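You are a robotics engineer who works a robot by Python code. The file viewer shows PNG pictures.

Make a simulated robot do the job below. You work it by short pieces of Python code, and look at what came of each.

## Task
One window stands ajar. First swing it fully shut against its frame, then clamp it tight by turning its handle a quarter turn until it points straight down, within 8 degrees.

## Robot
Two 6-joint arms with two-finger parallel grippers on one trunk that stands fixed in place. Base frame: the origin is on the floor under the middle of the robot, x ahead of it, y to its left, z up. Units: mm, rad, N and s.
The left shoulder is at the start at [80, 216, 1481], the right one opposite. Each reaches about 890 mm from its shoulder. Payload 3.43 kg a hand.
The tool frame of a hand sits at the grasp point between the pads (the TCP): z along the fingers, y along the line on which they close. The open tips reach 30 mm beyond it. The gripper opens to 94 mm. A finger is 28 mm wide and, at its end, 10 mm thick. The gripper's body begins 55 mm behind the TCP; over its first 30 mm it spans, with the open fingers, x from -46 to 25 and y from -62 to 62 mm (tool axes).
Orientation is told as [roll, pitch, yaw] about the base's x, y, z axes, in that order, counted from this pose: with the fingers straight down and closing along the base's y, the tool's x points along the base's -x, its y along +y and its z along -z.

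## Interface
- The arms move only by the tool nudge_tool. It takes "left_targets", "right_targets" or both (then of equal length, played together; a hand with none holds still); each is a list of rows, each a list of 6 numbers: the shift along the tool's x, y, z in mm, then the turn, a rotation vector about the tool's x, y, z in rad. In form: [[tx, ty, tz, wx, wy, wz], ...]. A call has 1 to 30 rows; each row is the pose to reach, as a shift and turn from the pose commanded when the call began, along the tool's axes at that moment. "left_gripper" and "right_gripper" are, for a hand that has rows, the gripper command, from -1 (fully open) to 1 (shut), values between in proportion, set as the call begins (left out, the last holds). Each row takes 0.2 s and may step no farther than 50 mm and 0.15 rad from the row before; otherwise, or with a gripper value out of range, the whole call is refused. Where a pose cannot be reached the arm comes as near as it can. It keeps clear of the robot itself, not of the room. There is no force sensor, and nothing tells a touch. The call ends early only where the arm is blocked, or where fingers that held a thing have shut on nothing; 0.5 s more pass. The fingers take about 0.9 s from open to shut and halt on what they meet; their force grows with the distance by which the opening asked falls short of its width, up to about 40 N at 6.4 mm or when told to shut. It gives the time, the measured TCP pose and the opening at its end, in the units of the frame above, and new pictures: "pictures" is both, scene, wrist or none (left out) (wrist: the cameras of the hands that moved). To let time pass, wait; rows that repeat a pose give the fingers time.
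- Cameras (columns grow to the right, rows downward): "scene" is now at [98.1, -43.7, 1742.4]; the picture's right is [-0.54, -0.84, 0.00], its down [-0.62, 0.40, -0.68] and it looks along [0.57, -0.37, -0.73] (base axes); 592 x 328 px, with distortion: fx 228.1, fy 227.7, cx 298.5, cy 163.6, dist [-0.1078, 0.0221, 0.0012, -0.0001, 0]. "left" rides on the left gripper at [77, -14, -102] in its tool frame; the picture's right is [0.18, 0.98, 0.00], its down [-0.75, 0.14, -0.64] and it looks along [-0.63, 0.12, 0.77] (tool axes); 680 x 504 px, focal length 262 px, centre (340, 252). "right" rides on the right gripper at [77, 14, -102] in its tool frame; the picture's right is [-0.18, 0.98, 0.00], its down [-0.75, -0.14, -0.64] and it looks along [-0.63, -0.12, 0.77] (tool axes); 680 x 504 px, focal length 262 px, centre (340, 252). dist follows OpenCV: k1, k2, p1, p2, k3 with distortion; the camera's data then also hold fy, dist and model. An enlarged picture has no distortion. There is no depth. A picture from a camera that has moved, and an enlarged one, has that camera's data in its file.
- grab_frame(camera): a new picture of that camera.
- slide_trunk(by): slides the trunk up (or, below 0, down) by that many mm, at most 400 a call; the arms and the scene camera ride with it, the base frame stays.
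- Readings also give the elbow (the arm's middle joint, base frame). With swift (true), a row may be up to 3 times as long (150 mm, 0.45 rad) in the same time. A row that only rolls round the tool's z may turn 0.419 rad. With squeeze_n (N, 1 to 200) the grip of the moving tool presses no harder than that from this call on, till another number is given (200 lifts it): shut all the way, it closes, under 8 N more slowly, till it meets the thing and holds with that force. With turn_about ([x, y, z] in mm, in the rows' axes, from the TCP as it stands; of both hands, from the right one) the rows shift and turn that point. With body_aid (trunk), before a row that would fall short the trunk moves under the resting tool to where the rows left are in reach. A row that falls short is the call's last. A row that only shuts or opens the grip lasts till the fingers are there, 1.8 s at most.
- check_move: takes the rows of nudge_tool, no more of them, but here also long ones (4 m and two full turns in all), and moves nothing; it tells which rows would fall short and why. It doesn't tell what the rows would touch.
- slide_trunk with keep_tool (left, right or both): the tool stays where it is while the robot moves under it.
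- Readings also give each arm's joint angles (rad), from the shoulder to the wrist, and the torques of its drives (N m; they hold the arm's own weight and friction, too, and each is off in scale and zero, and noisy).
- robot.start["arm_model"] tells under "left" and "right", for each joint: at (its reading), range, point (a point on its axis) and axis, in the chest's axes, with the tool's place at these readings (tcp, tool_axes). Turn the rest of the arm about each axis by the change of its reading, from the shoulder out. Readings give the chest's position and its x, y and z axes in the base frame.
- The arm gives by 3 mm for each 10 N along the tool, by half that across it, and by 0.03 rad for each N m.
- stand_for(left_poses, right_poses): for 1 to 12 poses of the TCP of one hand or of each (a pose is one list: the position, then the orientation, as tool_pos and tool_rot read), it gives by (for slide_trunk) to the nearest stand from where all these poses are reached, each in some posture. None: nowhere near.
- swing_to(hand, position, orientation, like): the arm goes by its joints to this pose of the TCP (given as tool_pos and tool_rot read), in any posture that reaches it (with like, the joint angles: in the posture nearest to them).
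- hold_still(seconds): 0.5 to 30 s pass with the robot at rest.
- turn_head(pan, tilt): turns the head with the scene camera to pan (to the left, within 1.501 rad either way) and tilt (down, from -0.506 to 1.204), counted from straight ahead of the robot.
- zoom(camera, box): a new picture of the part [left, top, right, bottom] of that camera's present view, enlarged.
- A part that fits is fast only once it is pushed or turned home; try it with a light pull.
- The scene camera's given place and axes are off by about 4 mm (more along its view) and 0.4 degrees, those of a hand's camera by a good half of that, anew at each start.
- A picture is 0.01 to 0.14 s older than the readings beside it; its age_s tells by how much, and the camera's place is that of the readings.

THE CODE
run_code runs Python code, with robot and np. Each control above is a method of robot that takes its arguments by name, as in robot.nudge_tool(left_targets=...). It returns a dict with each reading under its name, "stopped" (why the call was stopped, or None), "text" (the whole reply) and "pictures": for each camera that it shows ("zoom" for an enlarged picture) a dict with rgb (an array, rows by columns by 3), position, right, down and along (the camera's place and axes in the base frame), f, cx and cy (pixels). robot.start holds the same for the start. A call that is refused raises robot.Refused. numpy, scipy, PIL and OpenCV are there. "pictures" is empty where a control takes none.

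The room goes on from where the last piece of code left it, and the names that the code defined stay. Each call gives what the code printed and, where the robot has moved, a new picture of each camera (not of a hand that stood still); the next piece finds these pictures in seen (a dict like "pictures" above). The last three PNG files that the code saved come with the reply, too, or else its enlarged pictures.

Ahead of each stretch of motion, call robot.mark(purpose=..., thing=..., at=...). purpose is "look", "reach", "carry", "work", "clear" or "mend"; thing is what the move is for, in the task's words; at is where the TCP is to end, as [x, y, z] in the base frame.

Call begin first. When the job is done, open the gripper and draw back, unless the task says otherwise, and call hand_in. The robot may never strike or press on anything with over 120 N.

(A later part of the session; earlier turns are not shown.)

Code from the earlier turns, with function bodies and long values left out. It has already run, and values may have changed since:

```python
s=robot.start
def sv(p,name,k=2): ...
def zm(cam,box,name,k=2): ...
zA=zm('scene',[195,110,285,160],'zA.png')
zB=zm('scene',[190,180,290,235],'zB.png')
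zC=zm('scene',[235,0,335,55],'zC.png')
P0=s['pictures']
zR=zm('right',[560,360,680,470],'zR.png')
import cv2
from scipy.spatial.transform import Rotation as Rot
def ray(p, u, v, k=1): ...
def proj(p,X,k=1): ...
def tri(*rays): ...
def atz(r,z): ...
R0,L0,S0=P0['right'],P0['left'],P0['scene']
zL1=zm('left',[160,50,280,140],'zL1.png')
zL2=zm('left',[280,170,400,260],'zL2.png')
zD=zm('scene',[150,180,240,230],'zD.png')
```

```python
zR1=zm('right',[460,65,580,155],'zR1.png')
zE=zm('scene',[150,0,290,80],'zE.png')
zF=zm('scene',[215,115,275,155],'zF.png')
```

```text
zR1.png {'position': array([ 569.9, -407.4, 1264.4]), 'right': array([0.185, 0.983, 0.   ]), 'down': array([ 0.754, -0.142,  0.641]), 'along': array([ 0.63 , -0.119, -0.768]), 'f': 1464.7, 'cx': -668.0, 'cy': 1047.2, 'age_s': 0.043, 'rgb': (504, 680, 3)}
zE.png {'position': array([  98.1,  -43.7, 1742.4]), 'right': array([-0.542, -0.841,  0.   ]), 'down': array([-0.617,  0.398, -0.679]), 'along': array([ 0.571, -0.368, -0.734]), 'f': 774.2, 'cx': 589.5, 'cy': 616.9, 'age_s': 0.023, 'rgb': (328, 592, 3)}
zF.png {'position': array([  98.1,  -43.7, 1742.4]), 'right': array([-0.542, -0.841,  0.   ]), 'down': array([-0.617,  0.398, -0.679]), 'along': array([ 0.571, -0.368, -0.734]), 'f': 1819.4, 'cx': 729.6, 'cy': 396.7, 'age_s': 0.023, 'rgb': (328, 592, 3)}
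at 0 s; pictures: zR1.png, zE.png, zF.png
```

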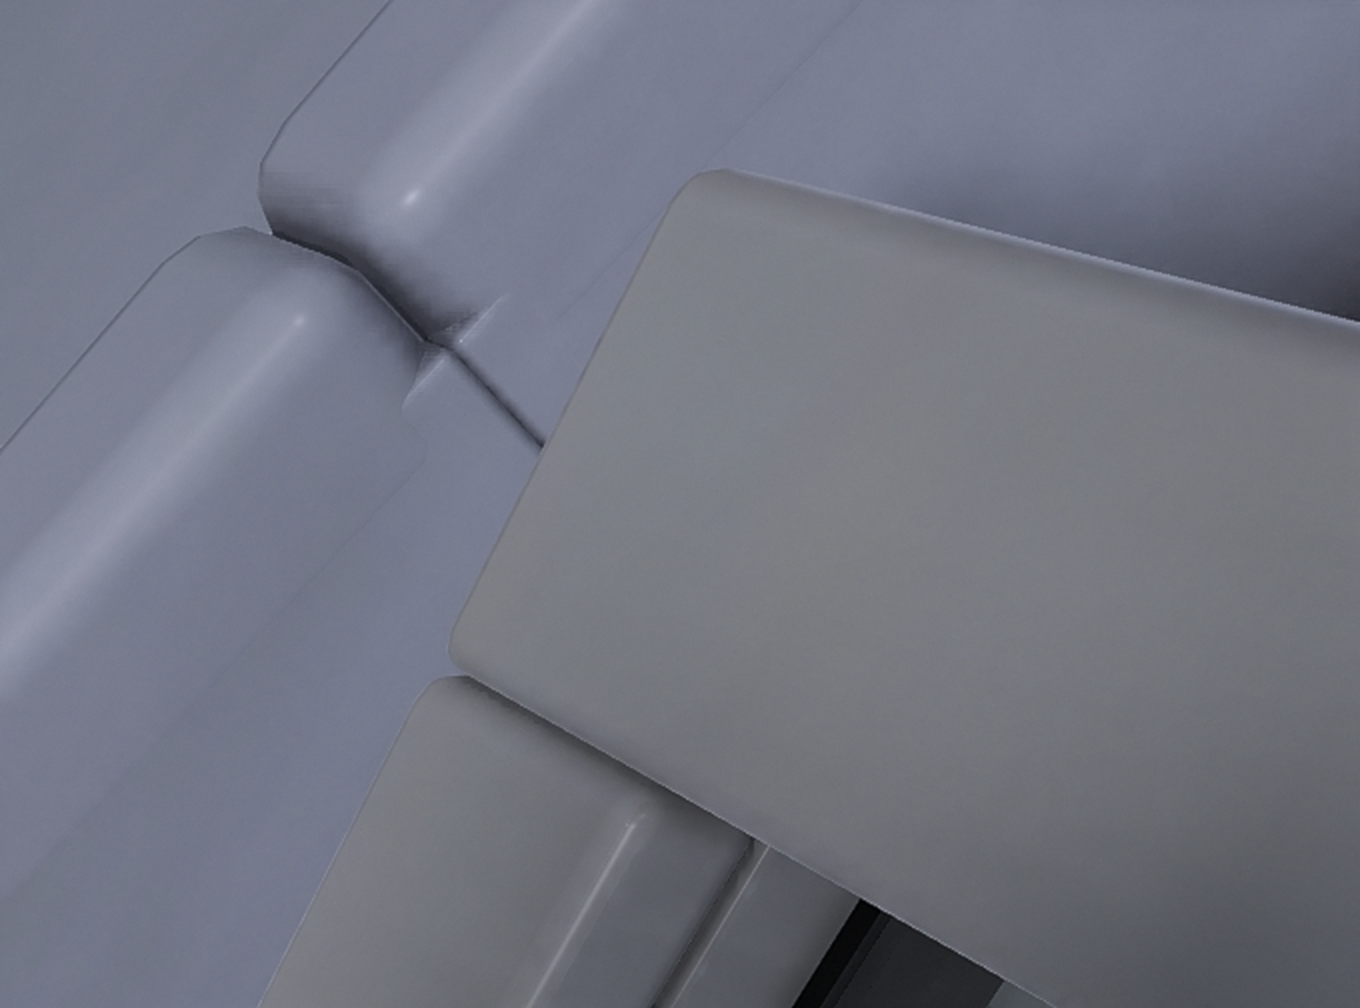

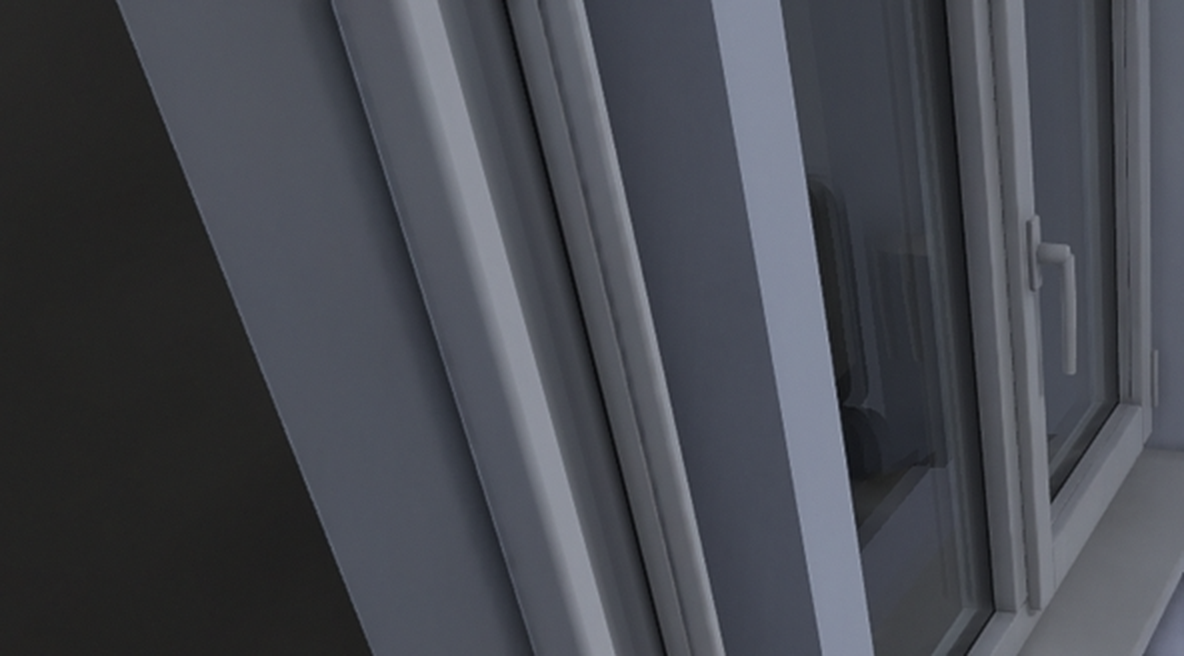

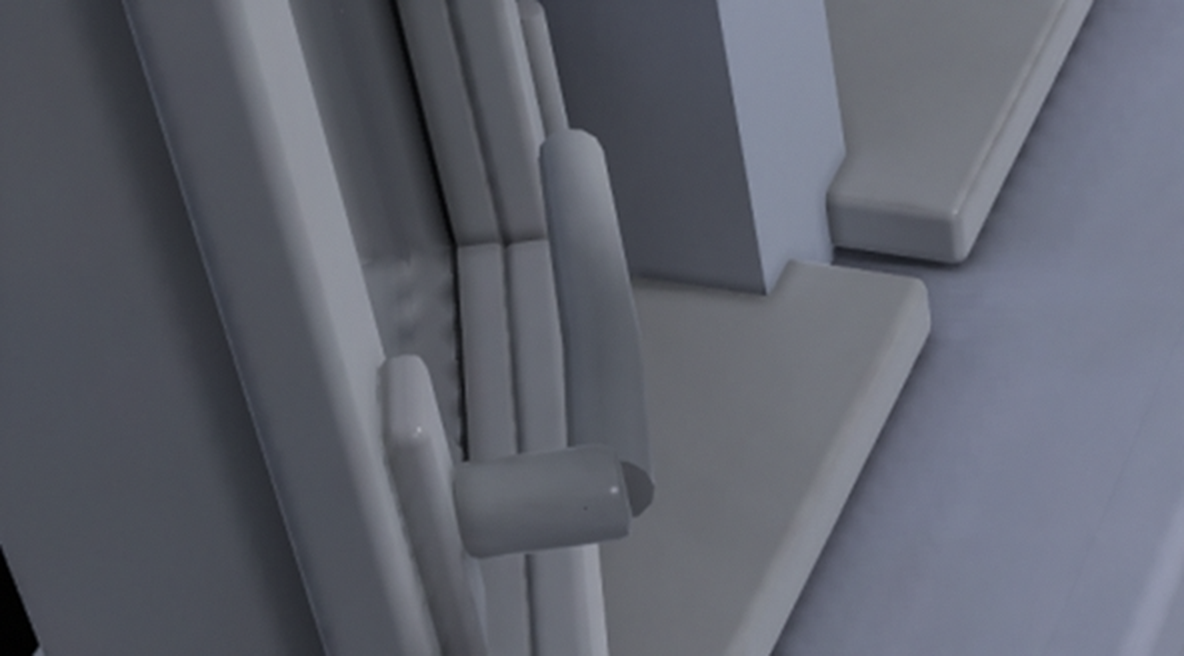

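```python
from scipy.optimize import least_squares
obs={'joint':[('l',zL1,617,446),('r',zR1,447,347),('s',zB,706,437)],
'lip':[('l',zL1,297,222),('r',zR1,700,168),('s',zB,733,399)],
'outer':[('l',zL1,812,684),('s',zB,533,385),('s',zD,1103,412)],
'inner':[('l',zL1,385,440),('s',zB,670,360)],
'mR':[('l',zL2,572,365),('s',zD,541,374)],
'mL':[('l',zL2,805,222),('s',zD,470,488)],
'gl':[('l',zL2,901,343),('s',zD,401,474)],
'tip':[('r',zR,1100,612),('s',zF,570,145)]}
names=list(obs)
X0={n:tri(*[ray(p,u,v,2) for c,p,u,v in obs[n]]) for n in names}
for n in names: print(n,X0[n])
def cray(c,p,u,v,k,E):
    o,d=ray(p,u,v,k); B=np.array([p['right'],p['down'],p['along']]).T; e=E[c]
    return o+B@e[:3], Rot.from_rotvec(B@e[3:]).apply(d)
vert=[('s',(zE,118,0,2),(zB,533,385,2)),('s',(zE,333,0,2),(zB,670,360,2)),('s',(zE,712,0,2),(zF,766,293,2)),('l',(zL2,572,365,2),(zL2,535,1005,2)),('l',(zL1,385,440,2),(L0,0,326,2)),('r',(zR1,735,170,2),(R0,1358,238,2)),('r',(zR1,470,677,2),(R0,1358,452,2)),('s',(zC,790,0,2),(zC,778,612,2))]
wall=[('l',(zL2,0,718,2),(zL2,572,361,2)),('s',(zD,370,655,2),(zD,790,0,2)),('s',(zB,285,655,2),(zF,918,290,2)),('l',(L0,480,323,2),(L0,870,0,2)),('r',(R0,915,0,2),(R0,520,560,2))]
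def unpack(x):
    E={c:x[6*i:6*i+6] for i,c in enumerate('slr')}
    Pn={n:x[19+3*i:22+3*i] for i,n in enumerate(names)}
    return E,x[18],Pn
def res(x):
    E,wa,Pn=unpack(x); r=[]
    for c,(a,b) in {'s':(3,0.005),'l':(1.8,0.003),'r':(1.8,0.003)}.items(): r+=list(E[c][:3]/a)+list(E[c][3:]/b)
    for n in names:
        for c,p,u,v in obs[n]:
            o,d=cray(c,p,u,v,2,E); w=Pn[n]-o; r+=list(np.cross(w/np.linalg.norm(w),d)/(0.003 if n in('tip','lip') else 0.001))
    for L,dirn in ((vert,np.array([0,0,1.])),(wall,np.array([np.cos(wa),np.sin(wa),0]))):
        for c,a,b in L:
            d1=cray(c,*a,E)[1]; d2=cray(c,*b,E)[1]; r.append(np.cross(d1,d2)@dirn/0.0012)
    return np.array(r)
x0=np.concatenate([np.zeros(18),[-np.pi/4]]+[X0[n][0] for n in names])
sol=least_squares(res,x0,x_scale='jac'); E,wa,Pn=unpack(sol.x)
print(sol.cost,np.degrees(wa)); print(E); 
for n in names: print(n,Pn[n])
print(sol.fun[-13:])
for a,b in [((zR1,670,205,2),(zR1,260,1005,2)),((zR1,670,205,2),(R0,935,378,2)),((R0,1075,292,2),(R0,985,435,2))]:
    d=atz(cray('r',*b,E),830)-atz(cray('r',*a,E),830); print('sash dir',np.degrees(np.arctan2(d[1],d[0])))
o,d=cray('s',zA,613,78,2,E); print('hinge ray',o,d)
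nw=np.array([-np.sin(wa),np.cos(wa),0]); fr=Pn['mR']@nw; print('frame',fr)
for off in (0,10,20,25): print(off,o+d*(fr-off-o@nw)/(d@nw))
for nm,(u,v) in {'hub end':(618,495),'hub base':(468,510),'lever root':(635,488),'tip':(570,145)}.items(): print(nm,atz(cray('s',zF,u,v,2,E),Pn['tip'][2]))
```

```text
joint (array([ 703.738, -146.758,  739.231]), [3.9, 2.7, 6.1])
lip (array([ 669.084, -155.575,  814.237]), [4.0, 2.5, 5.9])
outer (array([700.312, -84.781, 844.682]), [4.4, 2.1, 2.3])
inner (array([ 681.87 , -135.168,  846.459]), [3.6, 3.6])
mR (array([815.383,  80.867, 860.91 ]), [3.9, 3.9])
mL (array([792.722, 115.411, 845.534]), [5.1, 5.1])
gl (array([811.703, 135.275, 845.039]), [4.8, 4.8])
tip (array([ 802.437, -245.131, 1208.547]), [2.7, 2.7])
10.616044792056394 -45.034334339718164
{'s': array([ 1.956,  0.891,  3.045,  0.003,  0.004, -0.007]), 'l': array([ 1.666,  0.356,  0.658,  0.   , -0.002,  0.005]), 'r': array([-0.96 ,  0.643, -1.157,  0.001,  0.002, -0.003])}
joint [ 702.092 -149.134  738.335]
lip [ 667.642 -157.955  813.552]
outer [706.95  -92.331 827.487]
inner [ 686.564 -142.88   831.271]
mR [835.31   80.334 827.827]
mL [805.037 114.919 821.903]
gl [823.75  135.529 822.862]
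tip [ 795.399 -247.743 1209.189]
[-0.538  0.528 -0.094 -0.176 -0.379 -0.148  0.251  0.279  0.068 -0.967
 -0.428 -1.327 -0.604]
sash dir -19.947328262298278
sash dir -18.547168727574494
sash dir -19.796614573957104
hinge ray [  98.228  -46.11  1739.56 ] [ 0.799 -0.229 -0.556]
frame 647.7779415214853
0 [1308.486 -393.409  896.701]
10 [1288.674 -387.724  910.499]
20 [1268.862 -382.039  924.296]
25 [1258.956 -379.196  931.195]
hub end [ 682.47  -210.588 1209.189]
hub base [ 695.139 -181.543 1209.189]
lever root [ 682.589 -214.59  1209.189]
tip [ 802.696 -251.116 1209.189]
at 0 s; pictures: none, as the robot has not moved
```

```python
AM=s['arm_model']
def fk(side,q,chest):
    m=AM[side]; R=np.eye(3); t=np.zeros(3); pts=[]
    for i in range(7):
        a=np.array(m['axis'][i]); p=np.array(m['point'][i]); pts.append(R@p+t+chest)
        if np.linalg.norm(a)<.5: continue
        Ri=Rot.from_rotvec(a/np.linalg.norm(a)*(q[i]-m['at'][i])).as_matrix()
        t=t+R@(p-Ri@p); R=R@Ri
    return R@np.array(m['tcp'])+t+chest, R@np.array(m['tool_axes']).T, pts
def ik(side,pos,Rm,chest,q0):
    idx=[0,1,3,4,5,6]; rg=np.array(AM[side]['range'])[idx]
    def f(x):
        q=np.zeros(7);q[idx]=x;p,R,_=fk(side,q,chest)
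        return np.r_[p-pos,200*Rot.from_matrix(R@Rm.T).as_rotvec()]
    so=least_squares(f,np.clip(np.array(q0)[idx],rg[:,0]+1e-4,rg[:,1]-1e-4),bounds=(rg[:,0],rg[:,1]))
    q=np.zeros(7);q[idx]=so.x; return q,np.linalg.norm(so.fun)
Rb=np.diag([-1.,1,-1])
def R_of(rpy): return Rot.from_euler('xyz',rpy).as_matrix()@Rb
def rpy_of(R): return Rot.from_matrix(R@Rb.T).as_euler('xyz')
def Rz(a): return Rot.from_rotvec([0,0,a]).as_matrix()
H=np.array([1262.,-380,0]); a0=np.radians(-19.7); ac=np.radians(-45.0)
hub=np.array([682.,-211,1209])
def udir(a): return np.array([np.cos(a),np.sin(a),0])
def ndir(a): return np.array([-np.sin(a),np.cos(a),0])
def pose(a,turn,r=60,back=0,hub=hub):
    h=H+Rz(a-a0)@(hub-H); Rt=Rot.from_rotvec(ndir(a)*turn).as_matrix()
    return h+Rt@udir(a)*r-ndir(a)*back, Rt@R_of([np.pi/2,0,a])
for dz in (0,-100,-150,-200,-250):
    ch=np.array([0.8,0.6,1481.6+dz]); q=np.array([0.35,0.6,0,0.9,1.3,-1.7,0]); print(dz)
    best=None
    for q0 in ([0.35,0.6,0,0.9,1.3,-1.7,0],[0.35,0.6,0,0.9,-1.3,-1.7,0]):
        qq,e=ik('right',*pose(a0,0,back=90),ch,q0)
        if best is None or e+abs(qq[6])<best[1]: best=(qq,e+abs(qq[6]))
    q=best[0]
    for nm,ps in [('pre',pose(a0,0,back=90)),('grasp',pose(a0,0,back=10)),('mid',pose((a0+ac)/2,0,back=10)),('shut',pose(ac,0,back=10)),('45',pose(ac,np.pi/4,back=10)),('90',pose(ac,np.pi/2,back=10)),('out',pose(ac,np.pi/2,back=120))]:
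        q,e=ik('right',*ps,ch,q); print('  ',nm,ps[0].round(),q,round(e,1),fk('right',q,ch)[2][3].round())
```

```text
0
   pre [ 708. -316. 1209.] [ 0.485  1.061  0.     0.218  1.529 -1.696 -0.295] 2.6 [ 376. -371. 1337.]
   grasp [ 735. -241. 1209.] [ 0.357  0.987  0.     0.369  1.568 -1.584 -0.215] 0.0 [ 383. -328. 1313.]
   mid [ 778. -129. 1209.] [ 0.147  0.762  0.     0.81   1.57  -1.153  0.002] 0.0 [ 354. -255. 1245.]
   shut [ 845.  -29. 1209.] [-0.066  0.936  0.     0.472  1.753 -0.734 -0.243] 0.0 [ 393. -194. 1297.]
   45 [ 833.  -16. 1167.] [-0.089  0.992  0.     0.218  1.969 -0.764  0.255] 2.0 [ 403. -186. 1315.]
   90 [ 803.   14. 1149.] [-0.139  1.033  0.     0.035  2.14  -0.819  0.831] 7.6 [ 407. -169. 1328.]
   out [ 725.  -64. 1149.] [ 0.024  0.95   0.     0.035  2.06  -1.166  0.827] 60.4 [ 397. -223. 1301.]
-100
   pre [ 708. -316. 1209.] [ 0.484  0.926  0.     0.808  1.594 -1.709  0.166] 0.0 [ 356. -360. 1194.]
   grasp [ 735. -241. 1209.] [ 0.357  0.897  0.     0.866  1.573 -1.584  0.192] 0.0 [ 367. -322. 1185.]
   mid [ 778. -129. 1209.] [ 0.147  0.777  0.     1.096  1.439 -1.173  0.33 ] 0.0 [ 358. -256. 1149.]
   shut [ 845.  -29. 1209.] [-0.066  0.88   0.     0.9    1.339 -0.743  0.311] 0.0 [ 383. -195. 1179.]
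   45 [ 833.  -16. 1167.] [-0.088  0.819  0.     0.883  1.415 -0.708  0.989] 0.0 [ 369. -189. 1162.]
   90 [ 803.   14. 1149.] [-0.144  0.71   0.     1.033  1.346 -0.661  1.853] 0.0 [ 342. -177. 1131.]
   out [ 725.  -64. 1149.] [-0.012  0.446  0.     1.488  1.222 -0.838  2.069] 0.0 [ 270. -213. 1071.]
-150
   pre [ 708. -316. 1209.] [ 0.484  0.952  0.     0.914  1.612 -1.705  0.299] 0.0 [ 361. -362. 1152.]
   grasp [ 735. -241. 1209.] [ 0.357  0.927  0.     0.964  1.575 -1.584  0.321] 0.0 [ 373. -324. 1144.]
   mid [ 778. -129. 1209.] [ 0.147  0.82   0.     1.176  1.39  -1.192  0.46 ] 0.0 [ 367. -257. 1112.]
   shut [ 845.  -29. 1209.] [-0.066  0.912  0.     0.995  1.211 -0.781  0.488] 0.0 [ 389. -194. 1139.]
   45 [ 833.  -16. 1167.] [-0.088  0.837  0.     1.006  1.26  -0.74   1.196] 0.0 [ 373. -189. 1117.]
   90 [ 803.   14. 1149.] [-0.144  0.732  0.     1.149  1.182 -0.703  2.064] 0.0 [ 347. -176. 1087.]
   out [ 725.  -64. 1149.] [-0.012  0.49   0.     1.58   1.115 -0.892  2.233] 0.0 [ 284. -213. 1029.]
-200
   pre [ 708. -316. 1209.] [ 0.484  1.     0.     0.977  1.627 -1.7    0.411] 0.0 [ 368. -366. 1117.]
   grasp [ 735. -241. 1209.] [ 0.357  0.977  0.     1.024  1.577 -1.583  0.431] 0.0 [ 381. -327. 1110.]
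   mid [ 778. -129. 1209.] [ 0.147  0.878  0.     1.227  1.348 -1.214  0.575] 0.0 [ 380. -259. 1079.]
   shut [ 845.  -29. 1209.] [-0.066  0.963  0.     1.053  1.113 -0.825  0.628] 0.0 [ 398. -194. 1105.]
   45 [ 833.  -16. 1167.] [-0.088  0.877  0.     1.088  1.141 -0.785  1.361] 0.0 [ 382. -188. 1079.]
   90 [ 803.   14. 1149.] [-0.144  0.774  0.     1.231  1.057 -0.758  2.231] 0.0 [ 357. -175. 1049.]
   out [ 725.  -64. 1149.] [-0.012  0.55   0.     1.649  1.029 -0.954  2.376] 0.0 [ 301. -212.  992.]
-250
   pre [ 708. -316. 1209.] [ 0.484  1.065  0.     1.007  1.639 -1.694  0.506] 0.0 [ 377. -371. 1089.]
   grasp [ 735. -241. 1209.] [ 0.357  1.044  0.     1.053  1.578 -1.582  0.526] 0.0 [ 391. -331. 1082.]
   mid [ 778. -129. 1209.] [ 0.147  0.951  0.     1.251  1.315 -1.237  0.675] 0.0 [ 394. -261. 1051.]
   shut [ 845.  -29. 1209.] [-0.066  1.031  0.     1.08   1.04  -0.87   0.739] 0.0 [ 410. -193. 1077.]
   45 [ 833.  -16. 1167.] [-0.088  0.935  0.     1.137  1.05  -0.834  1.492] 0.0 [ 393. -187. 1046.]
   90 [ 803.   14. 1149.] [-0.144  0.833  0.     1.285  0.963 -0.817  2.365] 0.0 [ 370. -173. 1015.]
   out [ 725.  -64. 1149.] [-0.012  0.625  0.     1.695  0.962 -1.02   2.498] 0.0 [ 323. -212.  960.]
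at 0 s; pictures: none, as the robot has not moved
```

```python
robot.mark(purpose='reach',thing='window handle',at=[735,-241,1209])
r=robot.slide_trunk(by=-120); print(r['text'])
S1=robot.grab_frame(camera='scene')['pictures']['scene']
c=proj(S1,[740,-230,1209]); print(c)
zG=zm('scene',[int(c[0]-40),int(c[1]-22),int(c[0]+40),int(c[1]+28)],'zG.png')
```

```text
clock: 2.0
left_tool_pos: [663.8, 66.5, 1051.0]
left_tool_rot: [0.0, 0.0, -0.001]
left_opening: 94.0
left_joint angles: [-0.25, 0.864, 0.0, 1.148, 0.0, -2.012, 0.25]
left_joint torques: [-0.03, 21.78, -0.42, 6.89, -0.03, 0.02, -0.07]
left_elbow: [372.9, 143.5, 1152.0]
right_tool_pos: [645.8, -423.4, 1043.8]
right_tool_rot: [0.001, 0.001, -0.002]
right_opening: 94.2
right_joint angles: [0.349, 0.853, 0.0, 1.143, 0.0, -1.997, -0.347]
right_joint torques: [1.51, 20.06, 0.77, 4.66, 0.03, -0.2, -0.23]
right_elbow: [360.8, -318.1, 1151.0]
trunk travel left (down, up): [-693.0, 147.0]
chest position: [0.2, -0.0, 1360.5]
chest axes: [[1.0, 0.0, -0.0001], [0.0, 1.0, 0.0], [0.0001, 0.0, 1.0]]
head pan, tilt: [-0.572, 0.824]
[240.27  106.058]
zG.png {'position': array([  97.7,  -43.6, 1622.3]), 'right': array([-0.542, -0.841,  0.   ]), 'down': array([-0.617,  0.398, -0.679]), 'along': array([ 0.571, -0.368, -0.734]), 'f': 1414.4, 'cx': 669.3, 'cy': 512.4, 'age_s': 0.041, 'rgb': (328, 592, 3)}
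at 2 s; pictures: scene, right, left, zG.png
```

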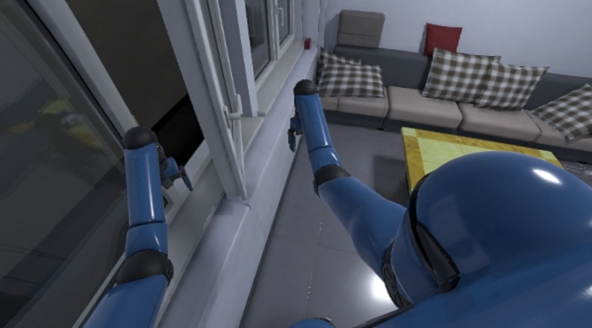

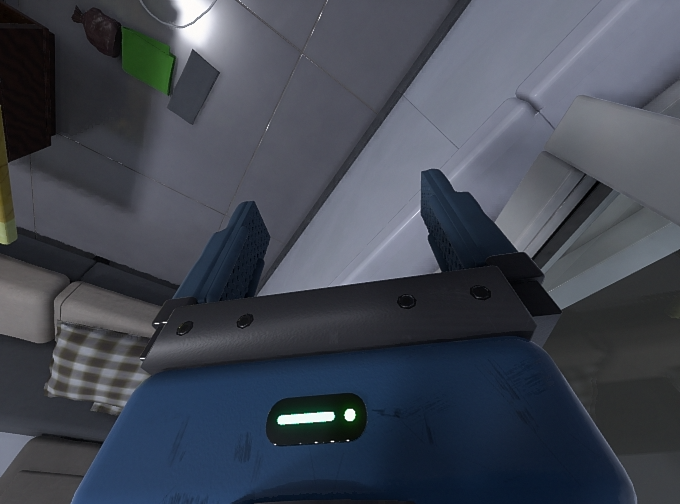

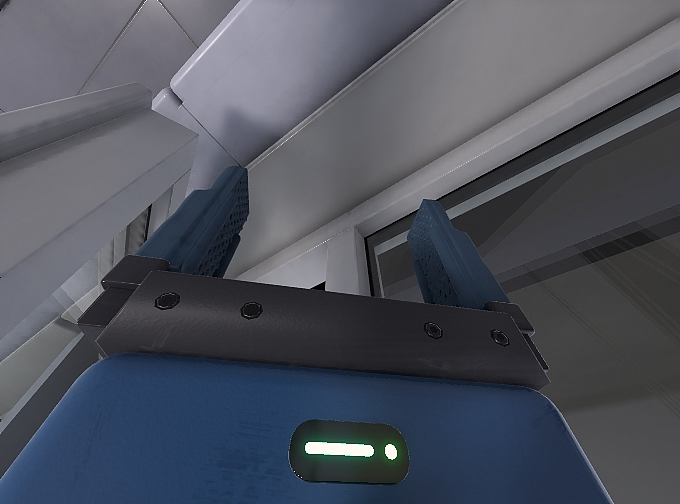

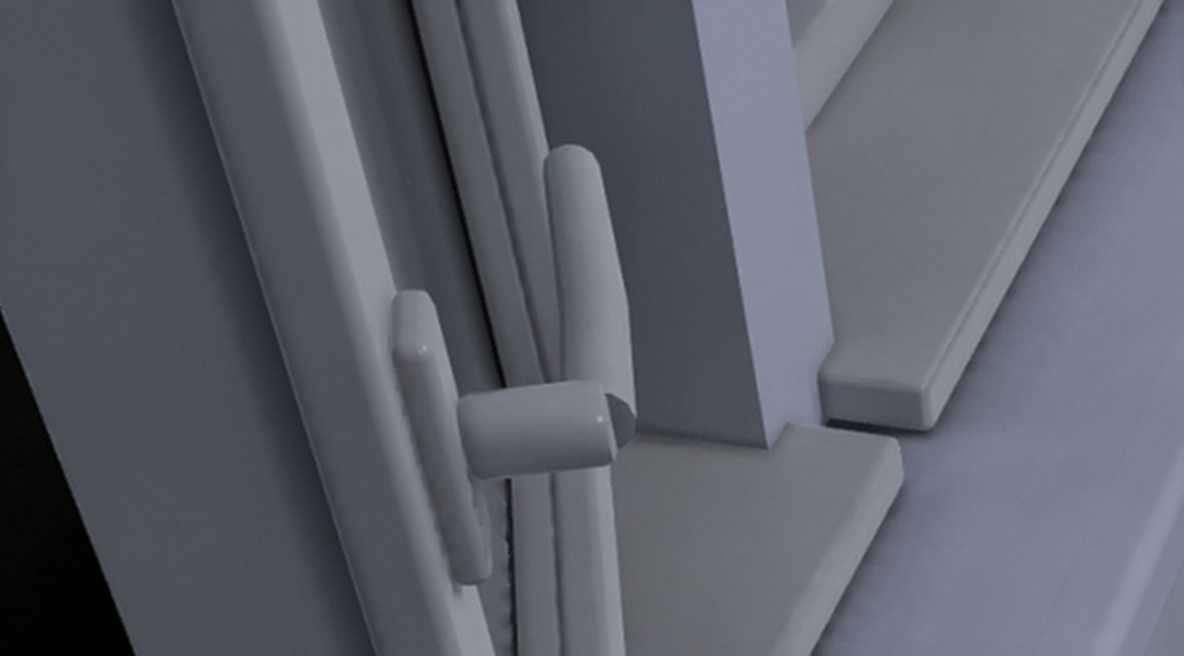

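```python
for nm,a,b in [('hub end',(620,495),(608,423)),('hub base',(468,510),(472,437)),('tip',(570,145),(571,162)),('plate top',(403,357),(413,292)),('reveal',(766,293),(767,448))]:
    print(nm,tri(cray('s',zF,*a,2,E),cray('s',zG,*b,2,E)))
cur=r
def curpose(side,rr=None):
    rr=rr or cur
    return np.array(rr[side+'_tool_pos']),R_of(rr[side+'_tool_rot'])
def rows_from(p0,R0_,poses):
    return [list(map(float,np.r_[R0_.T@(p-p0),Rot.from_matrix(R0_.T@R).as_rotvec()])) for p,R in poses]
def ease(n):
    t=np.arange(1,n+1)/n; return 0.5*t+0.5*(3*t*t-2*t**3)
def line(a,b,n):
    w=Rot.from_matrix(b[1]@a[1].T).as_rotvec()
    return [(a[0]+(b[0]-a[0])*t,Rot.from_rotvec(w*t).as_matrix()@a[1]) for t in ease(n)]
ch=np.array(cur['chest position'])
pre=pose(a0,0,r=65,back=85)
Lt=(np.array([500.,190,1040]),R_of([0,-0.9,-0.35]))
N=15
pr=line(curpose('right'),pre,N); pl=line(curpose('left'),Lt,N)
for side,ps in (('right',pr),('left',pl)):
    q=cur[side+'_joint angles']
    for p,R in ps:
        q,e=ik(side,p,R,ch,q); pts=fk(side,q,ch)[2]; print(side,p.round(),q,round(e,1),pts[3].round(),pts[5].round())
rr=rows_from(*curpose('right'),pr); rl=rows_from(*curpose('left'),pl)
print(robot.check_move(right_targets=rr,left_targets=rl)['text'])
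```

```text
hub end (array([ 672.396, -208.445, 1218.063]), [0.3, 0.3])
hub base (array([ 688.41 , -179.946, 1215.181]), [0.1, 0.1])
tip (array([ 794.283, -248.59 , 1215.538]), [0.1, 0.1])
plate top (array([ 701.092, -177.887, 1249.169]), [0.0, 0.0])
reveal (array([1235.013, -444.448,  781.671]), [0.2, 0.2])
right [ 649. -419. 1050.] [ 0.365  0.876  0.     1.119  0.069 -2.007 -0.323] 0.5 [ 362. -323. 1157.] [ 647. -432. 1255.]
right [ 652. -413. 1059.] [ 0.381  0.901  0.     1.088  0.158 -2.007 -0.288] 3.6 [ 365. -330. 1165.] [ 648. -443. 1260.]
right [ 656. -407. 1069.] [ 0.399  0.928  0.     1.051  0.265 -2.007 -0.246] 5.7 [ 367. -337. 1173.] [ 650. -456. 1265.]
right [ 661. -399. 1080.] [ 0.419  0.953  0.     1.014  0.385 -2.007 -0.198] 6.4 [ 369. -344. 1181.] [ 650. -470. 1270.]
right [ 666. -391. 1093.] [ 0.439  0.974  0.     0.983  0.514 -2.007 -0.144] 5.1 [ 370. -352. 1188.] [ 649. -483. 1273.]
right [ 672. -382. 1106.] [ 0.456  0.988  0.     0.96   0.647 -2.007 -0.086] 1.7 [ 370. -358. 1192.] [ 647. -494. 1275.]
right [ 677. -373. 1120.] [ 0.472  1.     0.     0.929  0.782 -1.991 -0.031] 0.0 [ 369. -363. 1196.] [ 646. -505. 1273.]
right [ 683. -364. 1133.] [ 0.485  1.009  0.     0.894  0.915 -1.961  0.017] 0.0 [ 369. -368. 1199.] [ 645. -513. 1268.]
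right [ 689. -354. 1147.] [ 0.493  1.012  0.     0.864  1.044 -1.926  0.06 ] 0.0 [ 368. -370. 1200.] [ 644. -519. 1261.]
right [ 694. -346. 1160.] [ 0.498  1.01   0.     0.841  1.165 -1.887  0.098] 0.0 [ 367. -371. 1199.] [ 644. -522. 1252.]
right [ 699. -337. 1172.] [ 0.498  1.002  0.     0.826  1.278 -1.846  0.13 ] 0.0 [ 366. -371. 1197.] [ 644. -522. 1242.]
right [ 704. -330. 1184.] [ 0.494  0.991  0.     0.817  1.379 -1.804  0.156] 0.0 [ 365. -369. 1193.] [ 644. -520. 1232.]
right [ 708. -323. 1194.] [ 0.488  0.978  0.     0.814  1.467 -1.764  0.177] 0.0 [ 364. -366. 1189.] [ 644. -516. 1223.]
right [ 712. -317. 1202.] [ 0.481  0.966  0.     0.815  1.541 -1.728  0.193] 0.0 [ 363. -363. 1185.] [ 645. -511. 1215.]
right [ 715. -313. 1209.] [ 0.474  0.955  0.     0.817  1.597 -1.699  0.203] 0.0 [ 362. -360. 1182.] [ 645. -506. 1209.]
left [ 657.   71. 1051.] [-0.246  0.818  0.     1.233 -0.003 -2.007  0.231] 3.1 [ 361.  145. 1140.] [ 651.   73. 1254.]
left [ 649.   78. 1050.] [-0.239  0.758  0.     1.342 -0.004 -2.007  0.207] 4.1 [ 348.  150. 1123.] [ 632.   81. 1252.]
left [ 639.   85. 1049.] [-0.231  0.694  0.     1.461 -0.005 -2.007  0.178] 3.3 [ 333.  156. 1106.] [ 611.   91. 1250.]
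left [ 628.   94. 1049.] [-0.219  0.629  0.     1.58  -0.002 -2.007  0.146] 0.6 [ 317.  163. 1090.] [ 588.  102. 1249.]
left [ 615.  103. 1048.] [-0.205  0.559  0.     1.697  0.005 -1.988  0.11 ] 0.0 [ 299.  170. 1073.] [ 562.  115. 1245.]
left [ 602.  113. 1047.] [-0.188  0.485  0.     1.81   0.018 -1.956  0.073] 0.0 [ 278.  178. 1057.] [ 536.  129. 1240.]
left [ 589.  123. 1046.] [-0.166  0.409  0.     1.915  0.036 -1.912  0.034] 0.0 [ 256.  186. 1043.] [ 509.  144. 1234.]
left [ 575.  133. 1045.] [-0.141  0.333  0.     2.012  0.061 -1.859 -0.008] 0.0 [ 232.  194. 1030.] [ 482.  159. 1226.]
left [ 562.  144. 1044.] [-0.111  0.256  0.     2.097  0.092 -1.796 -0.052] 0.0 [ 207.  202. 1020.] [ 456.  174. 1217.]
left [ 549.  153. 1043.] [-0.077  0.181  0.     2.17   0.13  -1.727 -0.099] 0.0 [ 181.  208. 1011.] [ 432.  189. 1208.]
left [ 536.  163. 1042.] [-0.039  0.11   0.     2.23   0.173 -1.654 -0.15 ] 0.0 [ 156.  213. 1005.] [ 410.  203. 1199.]
left [ 525.  171. 1042.] [ 0.001  0.044  0.     2.277  0.22  -1.582 -0.204] 0.0 [ 133.  216. 1000.] [ 390.  216. 1190.]
left [ 515.  179. 1041.] [ 0.041 -0.015  0.     2.311  0.27  -1.516 -0.258] 0.0 [111. 217. 998.] [ 373.  228. 1181.]
left [ 507.  185. 1040.] [ 0.078 -0.063  0.     2.335  0.317 -1.459 -0.311] 0.0 [ 94. 217. 997.] [ 360.  238. 1173.]
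left [ 500.  190. 1040.] [ 0.109 -0.1    0.     2.351  0.359 -1.415 -0.356] 0.0 [ 81. 216. 996.] [ 349.  245. 1167.]
left hand would fall short: row 2 (row 2: joint 5 at its end (1 is at the shoulder); short by 12.0 mm and 0.052 rad; another posture of the arm reaches the last pose; with body_aid the robot looks for a place from which the rows are in reach)
right hand would fall short: row 2, 3, 4, 5 (row 2: joint 5 at its end (1 is at the shoulder); short by 6.0 mm and 0.035 rad; another posture of the arm reaches the last pose; with body_aid the robot looks for a place from which the rows are in reach)
at 2 s; pictures: scene
```

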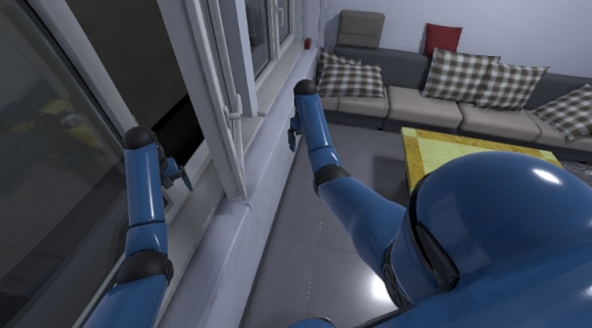

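```python
hub=np.array([679.,-210,1212])
pre=pose(a0,0,r=65,back=85,hub=hub)
Lt=(np.array([530.,180,1075]),R_of([0,-1.3,-0.35]))
def jpath(side,target,n,qguess):
    q0=np.array(cur[side+'_joint angles']); q0[5]=max(q0[5],-2.007); ch=np.array(cur['chest position'])
    q1,e=ik(side,*target,ch,qguess); assert e<0.5,e
    p0,Rc=curpose(side); off=p0-fk(side,q0,ch)[0]
    out=[]
    for t in ease(n):
        q=q0+(q1-q0)*t; p,R,_=fk(side,q,ch); out.append((p+off*(1-t),R))
    print(side,q1); return out
N=15
pr=jpath('right',pre,N,[0.47,0.95,0,0.8,1.6,-1.7,0.2]); pl=jpath('left',Lt,N,[0.1,-0.1,0,2.3,0.3,-1.2,-0.3])
for a,b in zip(pr,pl): print(a[0].round(),rpy_of(a[1]),b[0].round(),rpy_of(b[1]), round((b[0]+30*b[1][:,2])@ndir(ac)))
rr=rows_from(*curpose('right'),pr); rl=rows_from(*curpose('left'),pl)
def steps(rows):
    a=np.vstack([np.zeros(6),rows]); R=Rot.from_rotvec(a[:,3:])
    return np.linalg.norm(np.diff(a[:,:3],axis=0),axis=1).max(), (R[1:]*R[:-1].inv()).magnitude().max()
print(steps(rr),steps(rl))
print(robot.check_move(right_targets=rr,left_targets=rl)['text'])
```

```text
right [ 0.475  0.942  0.     0.853  1.6   -1.699  0.226]
left [ 0.121 -0.169  0.     2.283  0.576 -0.932 -0.505]
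[ 651. -416. 1043.] [ 0.054 -0.022 -0.005] [ 665.   71. 1040.] [-0.032 -0.046 -0.024] 521
[ 657. -406. 1042.] [ 0.124 -0.05  -0.012] [ 666.   76. 1028.] [-0.067 -0.103 -0.052] 526
[ 664. -393. 1043.] [ 0.211 -0.08  -0.024] [ 667.   83. 1016.] [-0.104 -0.173 -0.081] 531
[ 672. -380. 1047.] [ 0.312 -0.11  -0.045] [ 665.   91. 1004.] [-0.14  -0.256 -0.109] 536
[ 679. -365. 1053.] [ 0.425 -0.137 -0.073] [661.  99. 995.] [-0.172 -0.352 -0.134] 540
[ 686. -351. 1062.] [ 0.549 -0.156 -0.107] [655. 108. 989.] [-0.197 -0.456 -0.155] 542
[ 693. -337. 1075.] [ 0.681 -0.167 -0.147] [646. 117. 987.] [-0.215 -0.566 -0.172] 543
[ 698. -326. 1091.] [ 0.817 -0.167 -0.189] [635. 126. 990.] [-0.224 -0.68  -0.186] 543
[ 703. -316. 1109.] [ 0.952 -0.156 -0.23 ] [621. 135. 996.] [-0.223 -0.793 -0.198] 541
[ 706. -310. 1128.] [ 1.084 -0.136 -0.266] [ 606.  145. 1007.] [-0.213 -0.903 -0.21 ] 538
[ 709. -306. 1148.] [ 1.208 -0.11  -0.296] [ 589.  154. 1020.] [-0.191 -1.007 -0.224] 533
[ 710. -305. 1167.] [ 1.322 -0.08  -0.318] [ 572.  162. 1034.] [-0.159 -1.101 -0.243] 528
[ 711. -307. 1185.] [ 1.422 -0.05  -0.332] [ 556.  169. 1049.] [-0.114 -1.182 -0.27 ] 523
[ 712. -309. 1200.] [ 1.506 -0.022 -0.34 ] [ 542.  175. 1063.] [-0.06  -1.249 -0.307] 518
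[ 712. -312. 1212.] [ 1.571  0.    -0.344] [ 530.  180. 1075.] [-0.   -1.3  -0.35] 514
(np.float64(20.811024853996358), np.float64(0.13558404716430902)) (np.float64(23.786389628076183), np.float64(0.11550436109161022))
every row is in reach
at 2 s; pictures: scene
```

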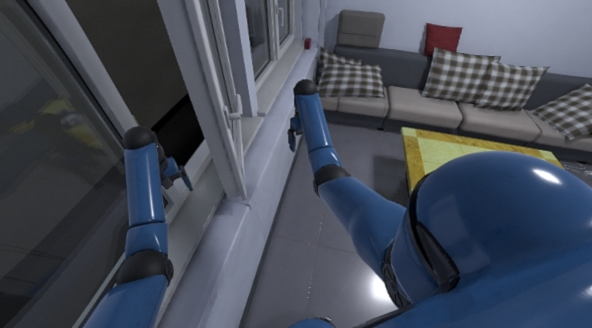

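```python
pL0,RL0=curpose('left'); Lt=(np.array([530.,180,1060]),R_of([0,-1.3,-0.35]))
w=Rot.from_matrix(Lt[1]@RL0.T).as_rotvec(); tt=np.arange(1,N+1)/N
pl=[(pL0+(Lt[0]-pL0)*(3*t*t-2*t**3),Rot.from_rotvec(w*t).as_matrix()@RL0) for t in tt]
rl=rows_from(pL0,RL0,pl)
ck=robot.check_move(right_targets=rr,left_targets=rl)['text']; print(ck)
if ck.startswith('every row'):
    robot.mark(purpose='reach',thing='window handle',at=[float(v) for v in pre[0]])
    cur=robot.nudge_tool(right_targets=rr,left_targets=rl,right_gripper=-0.3); print(cur['text'])
```

```text
every row is in reach
clock: 6.1
left_tool_pos: [529.1, 179.2, 1059.9]
left_tool_rot: [0.01, -1.299, -0.359]
left_opening: 94.0
left_joint angles: [0.117, -0.188, 0.0, 2.25, 0.593, -0.885, -0.539]
left_joint torques: [0.03, 6.38, -0.44, 7.98, 0.46, 0.91, -0.04]
left_elbow: [47.7, 212.3, 997.6]
right_tool_pos: [712.3, -309.4, 1210.6]
right_tool_rot: [1.569, 0.001, -0.341]
right_opening: 61.2
right_joint angles: [0.471, 0.941, 0.0, 0.853, 1.599, -1.7, 0.225]
right_joint torques: [1.27, 21.01, 0.53, 5.15, 0.75, 0.07, -0.35]
right_elbow: [359.3, -358.8, 1176.3]
left joints allow a turn about the tool's z of: [2.443, -3.491]
right joints allow a turn about the tool's z of: [2.793, -3.142]
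trunk travel left (down, up): [-693.0, 147.0]
chest position: [0.3, -0.0, 1360.5]
chest axes: [[1.0, 0.0, -0.0002], [0.0, 1.0, 0.0001], [0.0002, -0.0001, 1.0]]
head pan, tilt: [-0.572, 0.824]
at 6 s; pictures: scene, right, left
```

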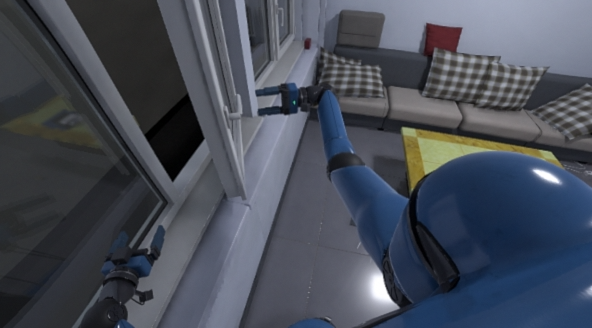

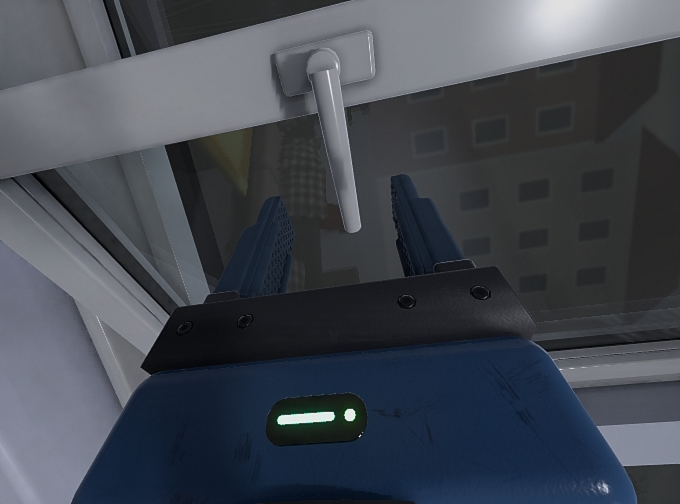

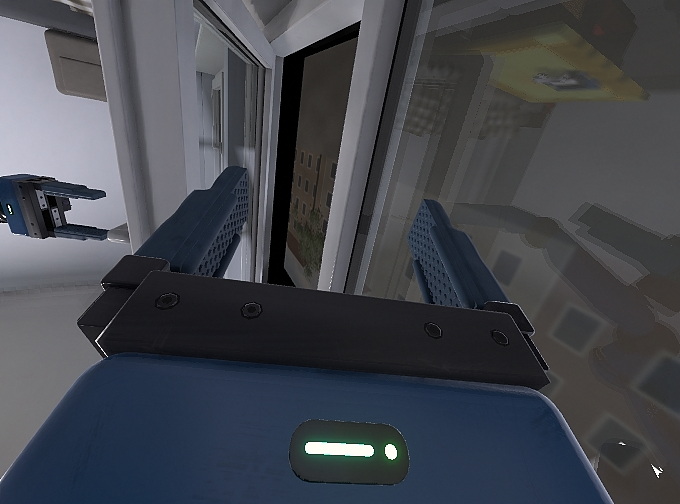

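```python
P2=dict(seen)
zR2=zm('right',[255,15,395,125],'zR2.png')
zS2=zm('scene',[215,80,305,130],'zS2.png')
zL3=zm('left',[170,0,410,180],'zL3.png')
```

```text
zR2.png {'position': array([ 604.4, -381.5, 1224.2]), 'right': array([ 0.174, -0.06 ,  0.983]), 'down': array([ 0.498, -0.856, -0.14 ]), 'along': array([ 0.85 ,  0.514, -0.119]), 'f': 1198.4, 'cx': 408.7, 'cy': 1085.9, 'age_s': 0.044, 'rgb': (504, 680, 3)}
zS2.png {'position': array([  97.8,  -43.7, 1622.2]), 'right': array([-0.542, -0.841,  0.   ]), 'down': array([-0.617,  0.398, -0.679]), 'along': array([ 0.571, -0.368, -0.734]), 'f': 1421.9, 'cx': 543.3, 'cy': 538.5, 'age_s': 0.024, 'rgb': (328, 592, 3)}
zL3.png {'position': array([ 414.6,  205.8, 1012.8]), 'right': array([ 0.291,  0.941, -0.175]), 'down': array([-0.343,  0.273,  0.899]), 'along': array([ 0.893, -0.201,  0.402]), 'f': 732.3, 'cx': 480.0, 'cy': 705.6, 'age_s': 0.026, 'rgb': (504, 680, 3)}
at 6 s; pictures: zR2.png, zS2.png, zL3.png
```

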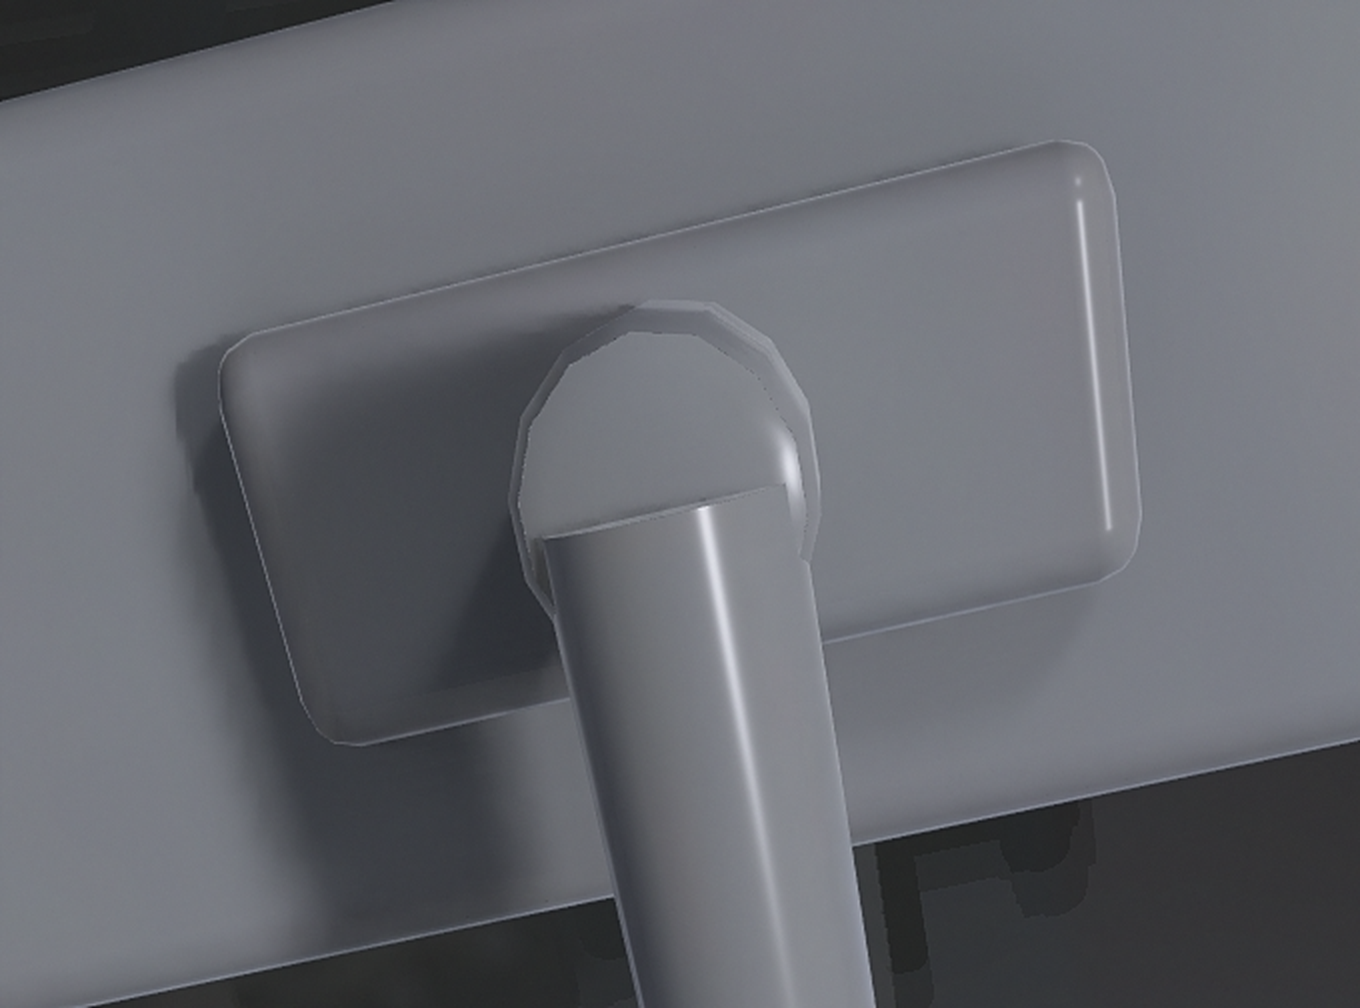

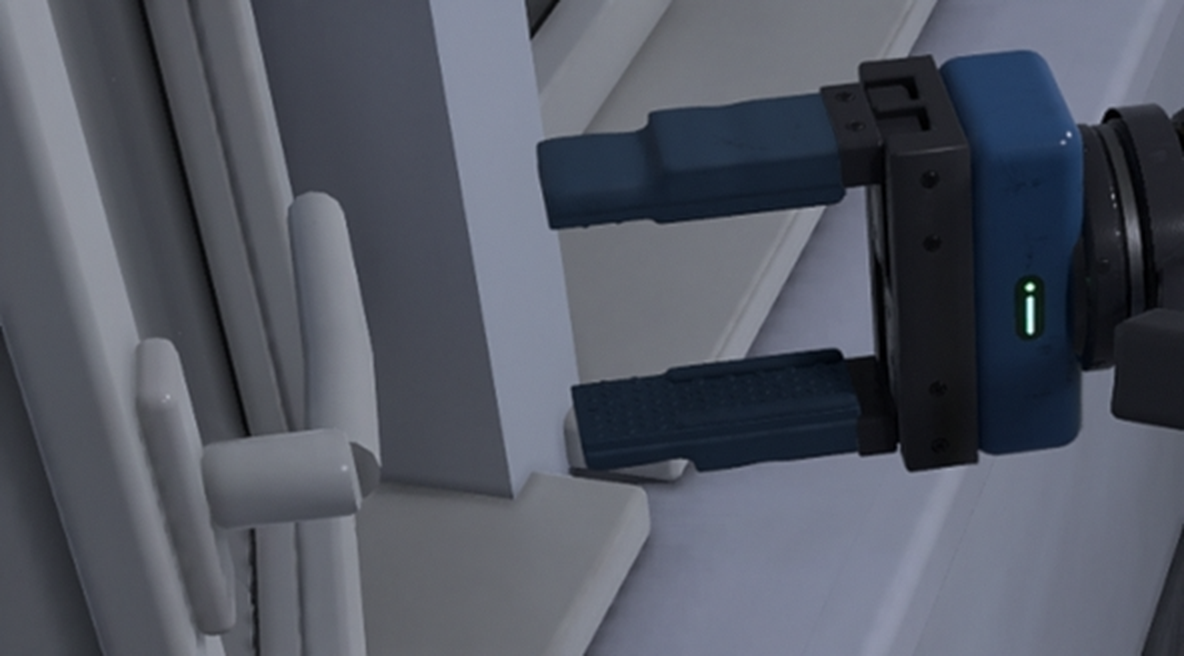

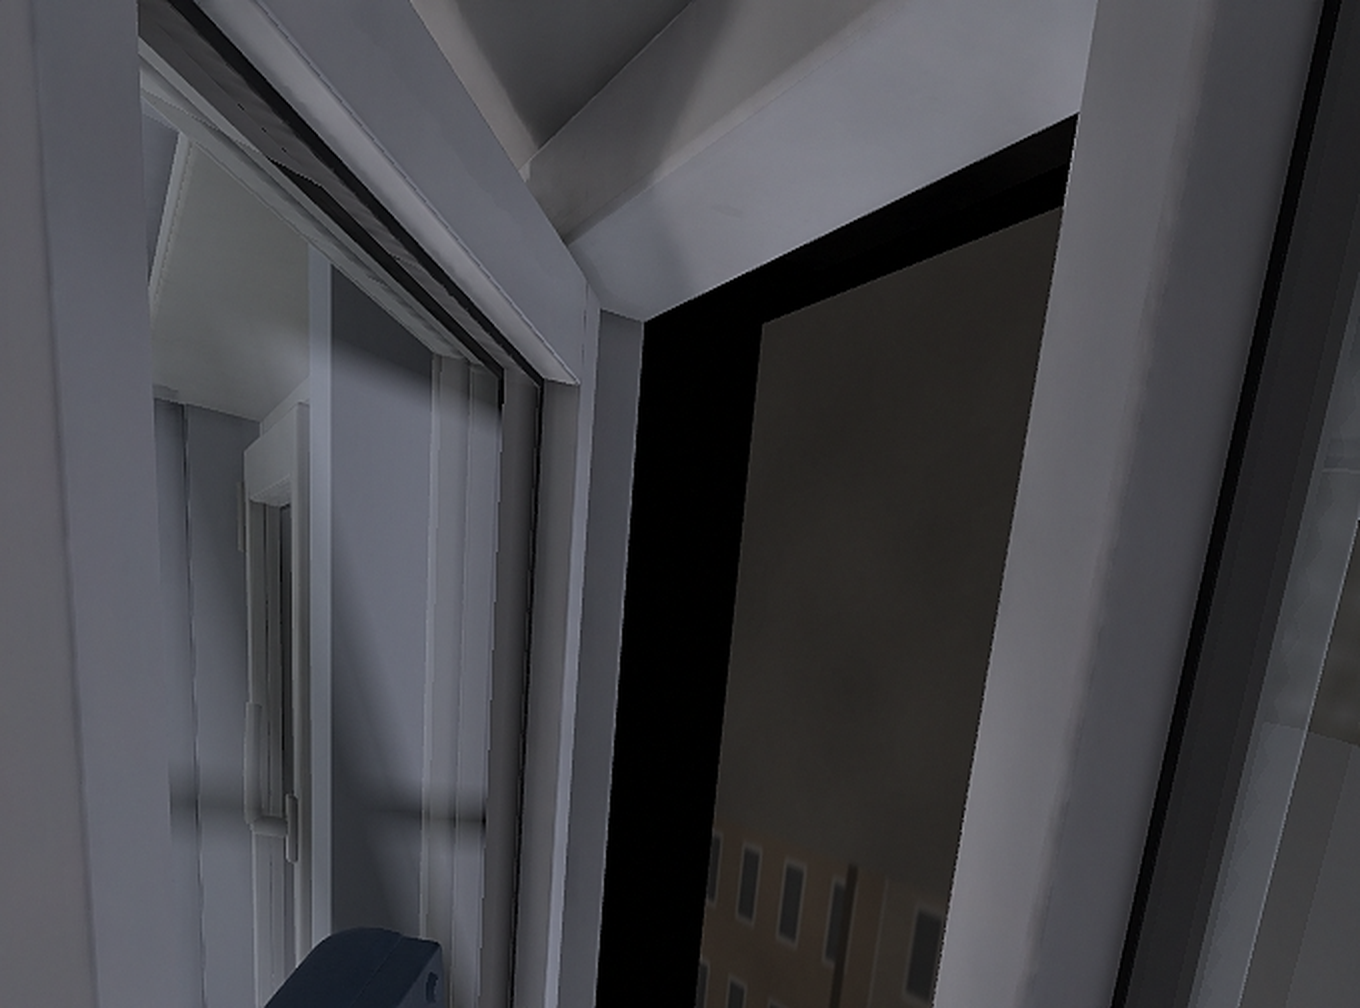

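```python
zR3=zm('right',[260,150,420,270],'zR3.png')
zL4=zm('left',[40,170,160,260],'zL4.png')
sv(P2['right'],'r2.png')
```

```text
zR3.png {'position': array([ 604.4, -381.5, 1224.2]), 'right': array([ 0.174, -0.06 ,  0.983]), 'down': array([ 0.498, -0.856, -0.14 ]), 'along': array([ 0.85 ,  0.514, -0.119]), 'f': 1098.5, 'cx': 340.0, 'cy': 428.4, 'age_s': 0.044, 'rgb': (504, 680, 3)}
zL4.png {'position': array([ 414.6,  205.8, 1012.8]), 'right': array([ 0.291,  0.941, -0.175]), 'down': array([-0.343,  0.273,  0.899]), 'along': array([ 0.893, -0.201,  0.402]), 'f': 1464.7, 'cx': 1684.0, 'cy': 459.2, 'age_s': 0.026, 'rgb': (504, 680, 3)}
at 6 s; pictures: zR3.png, zL4.png, r2.png
```

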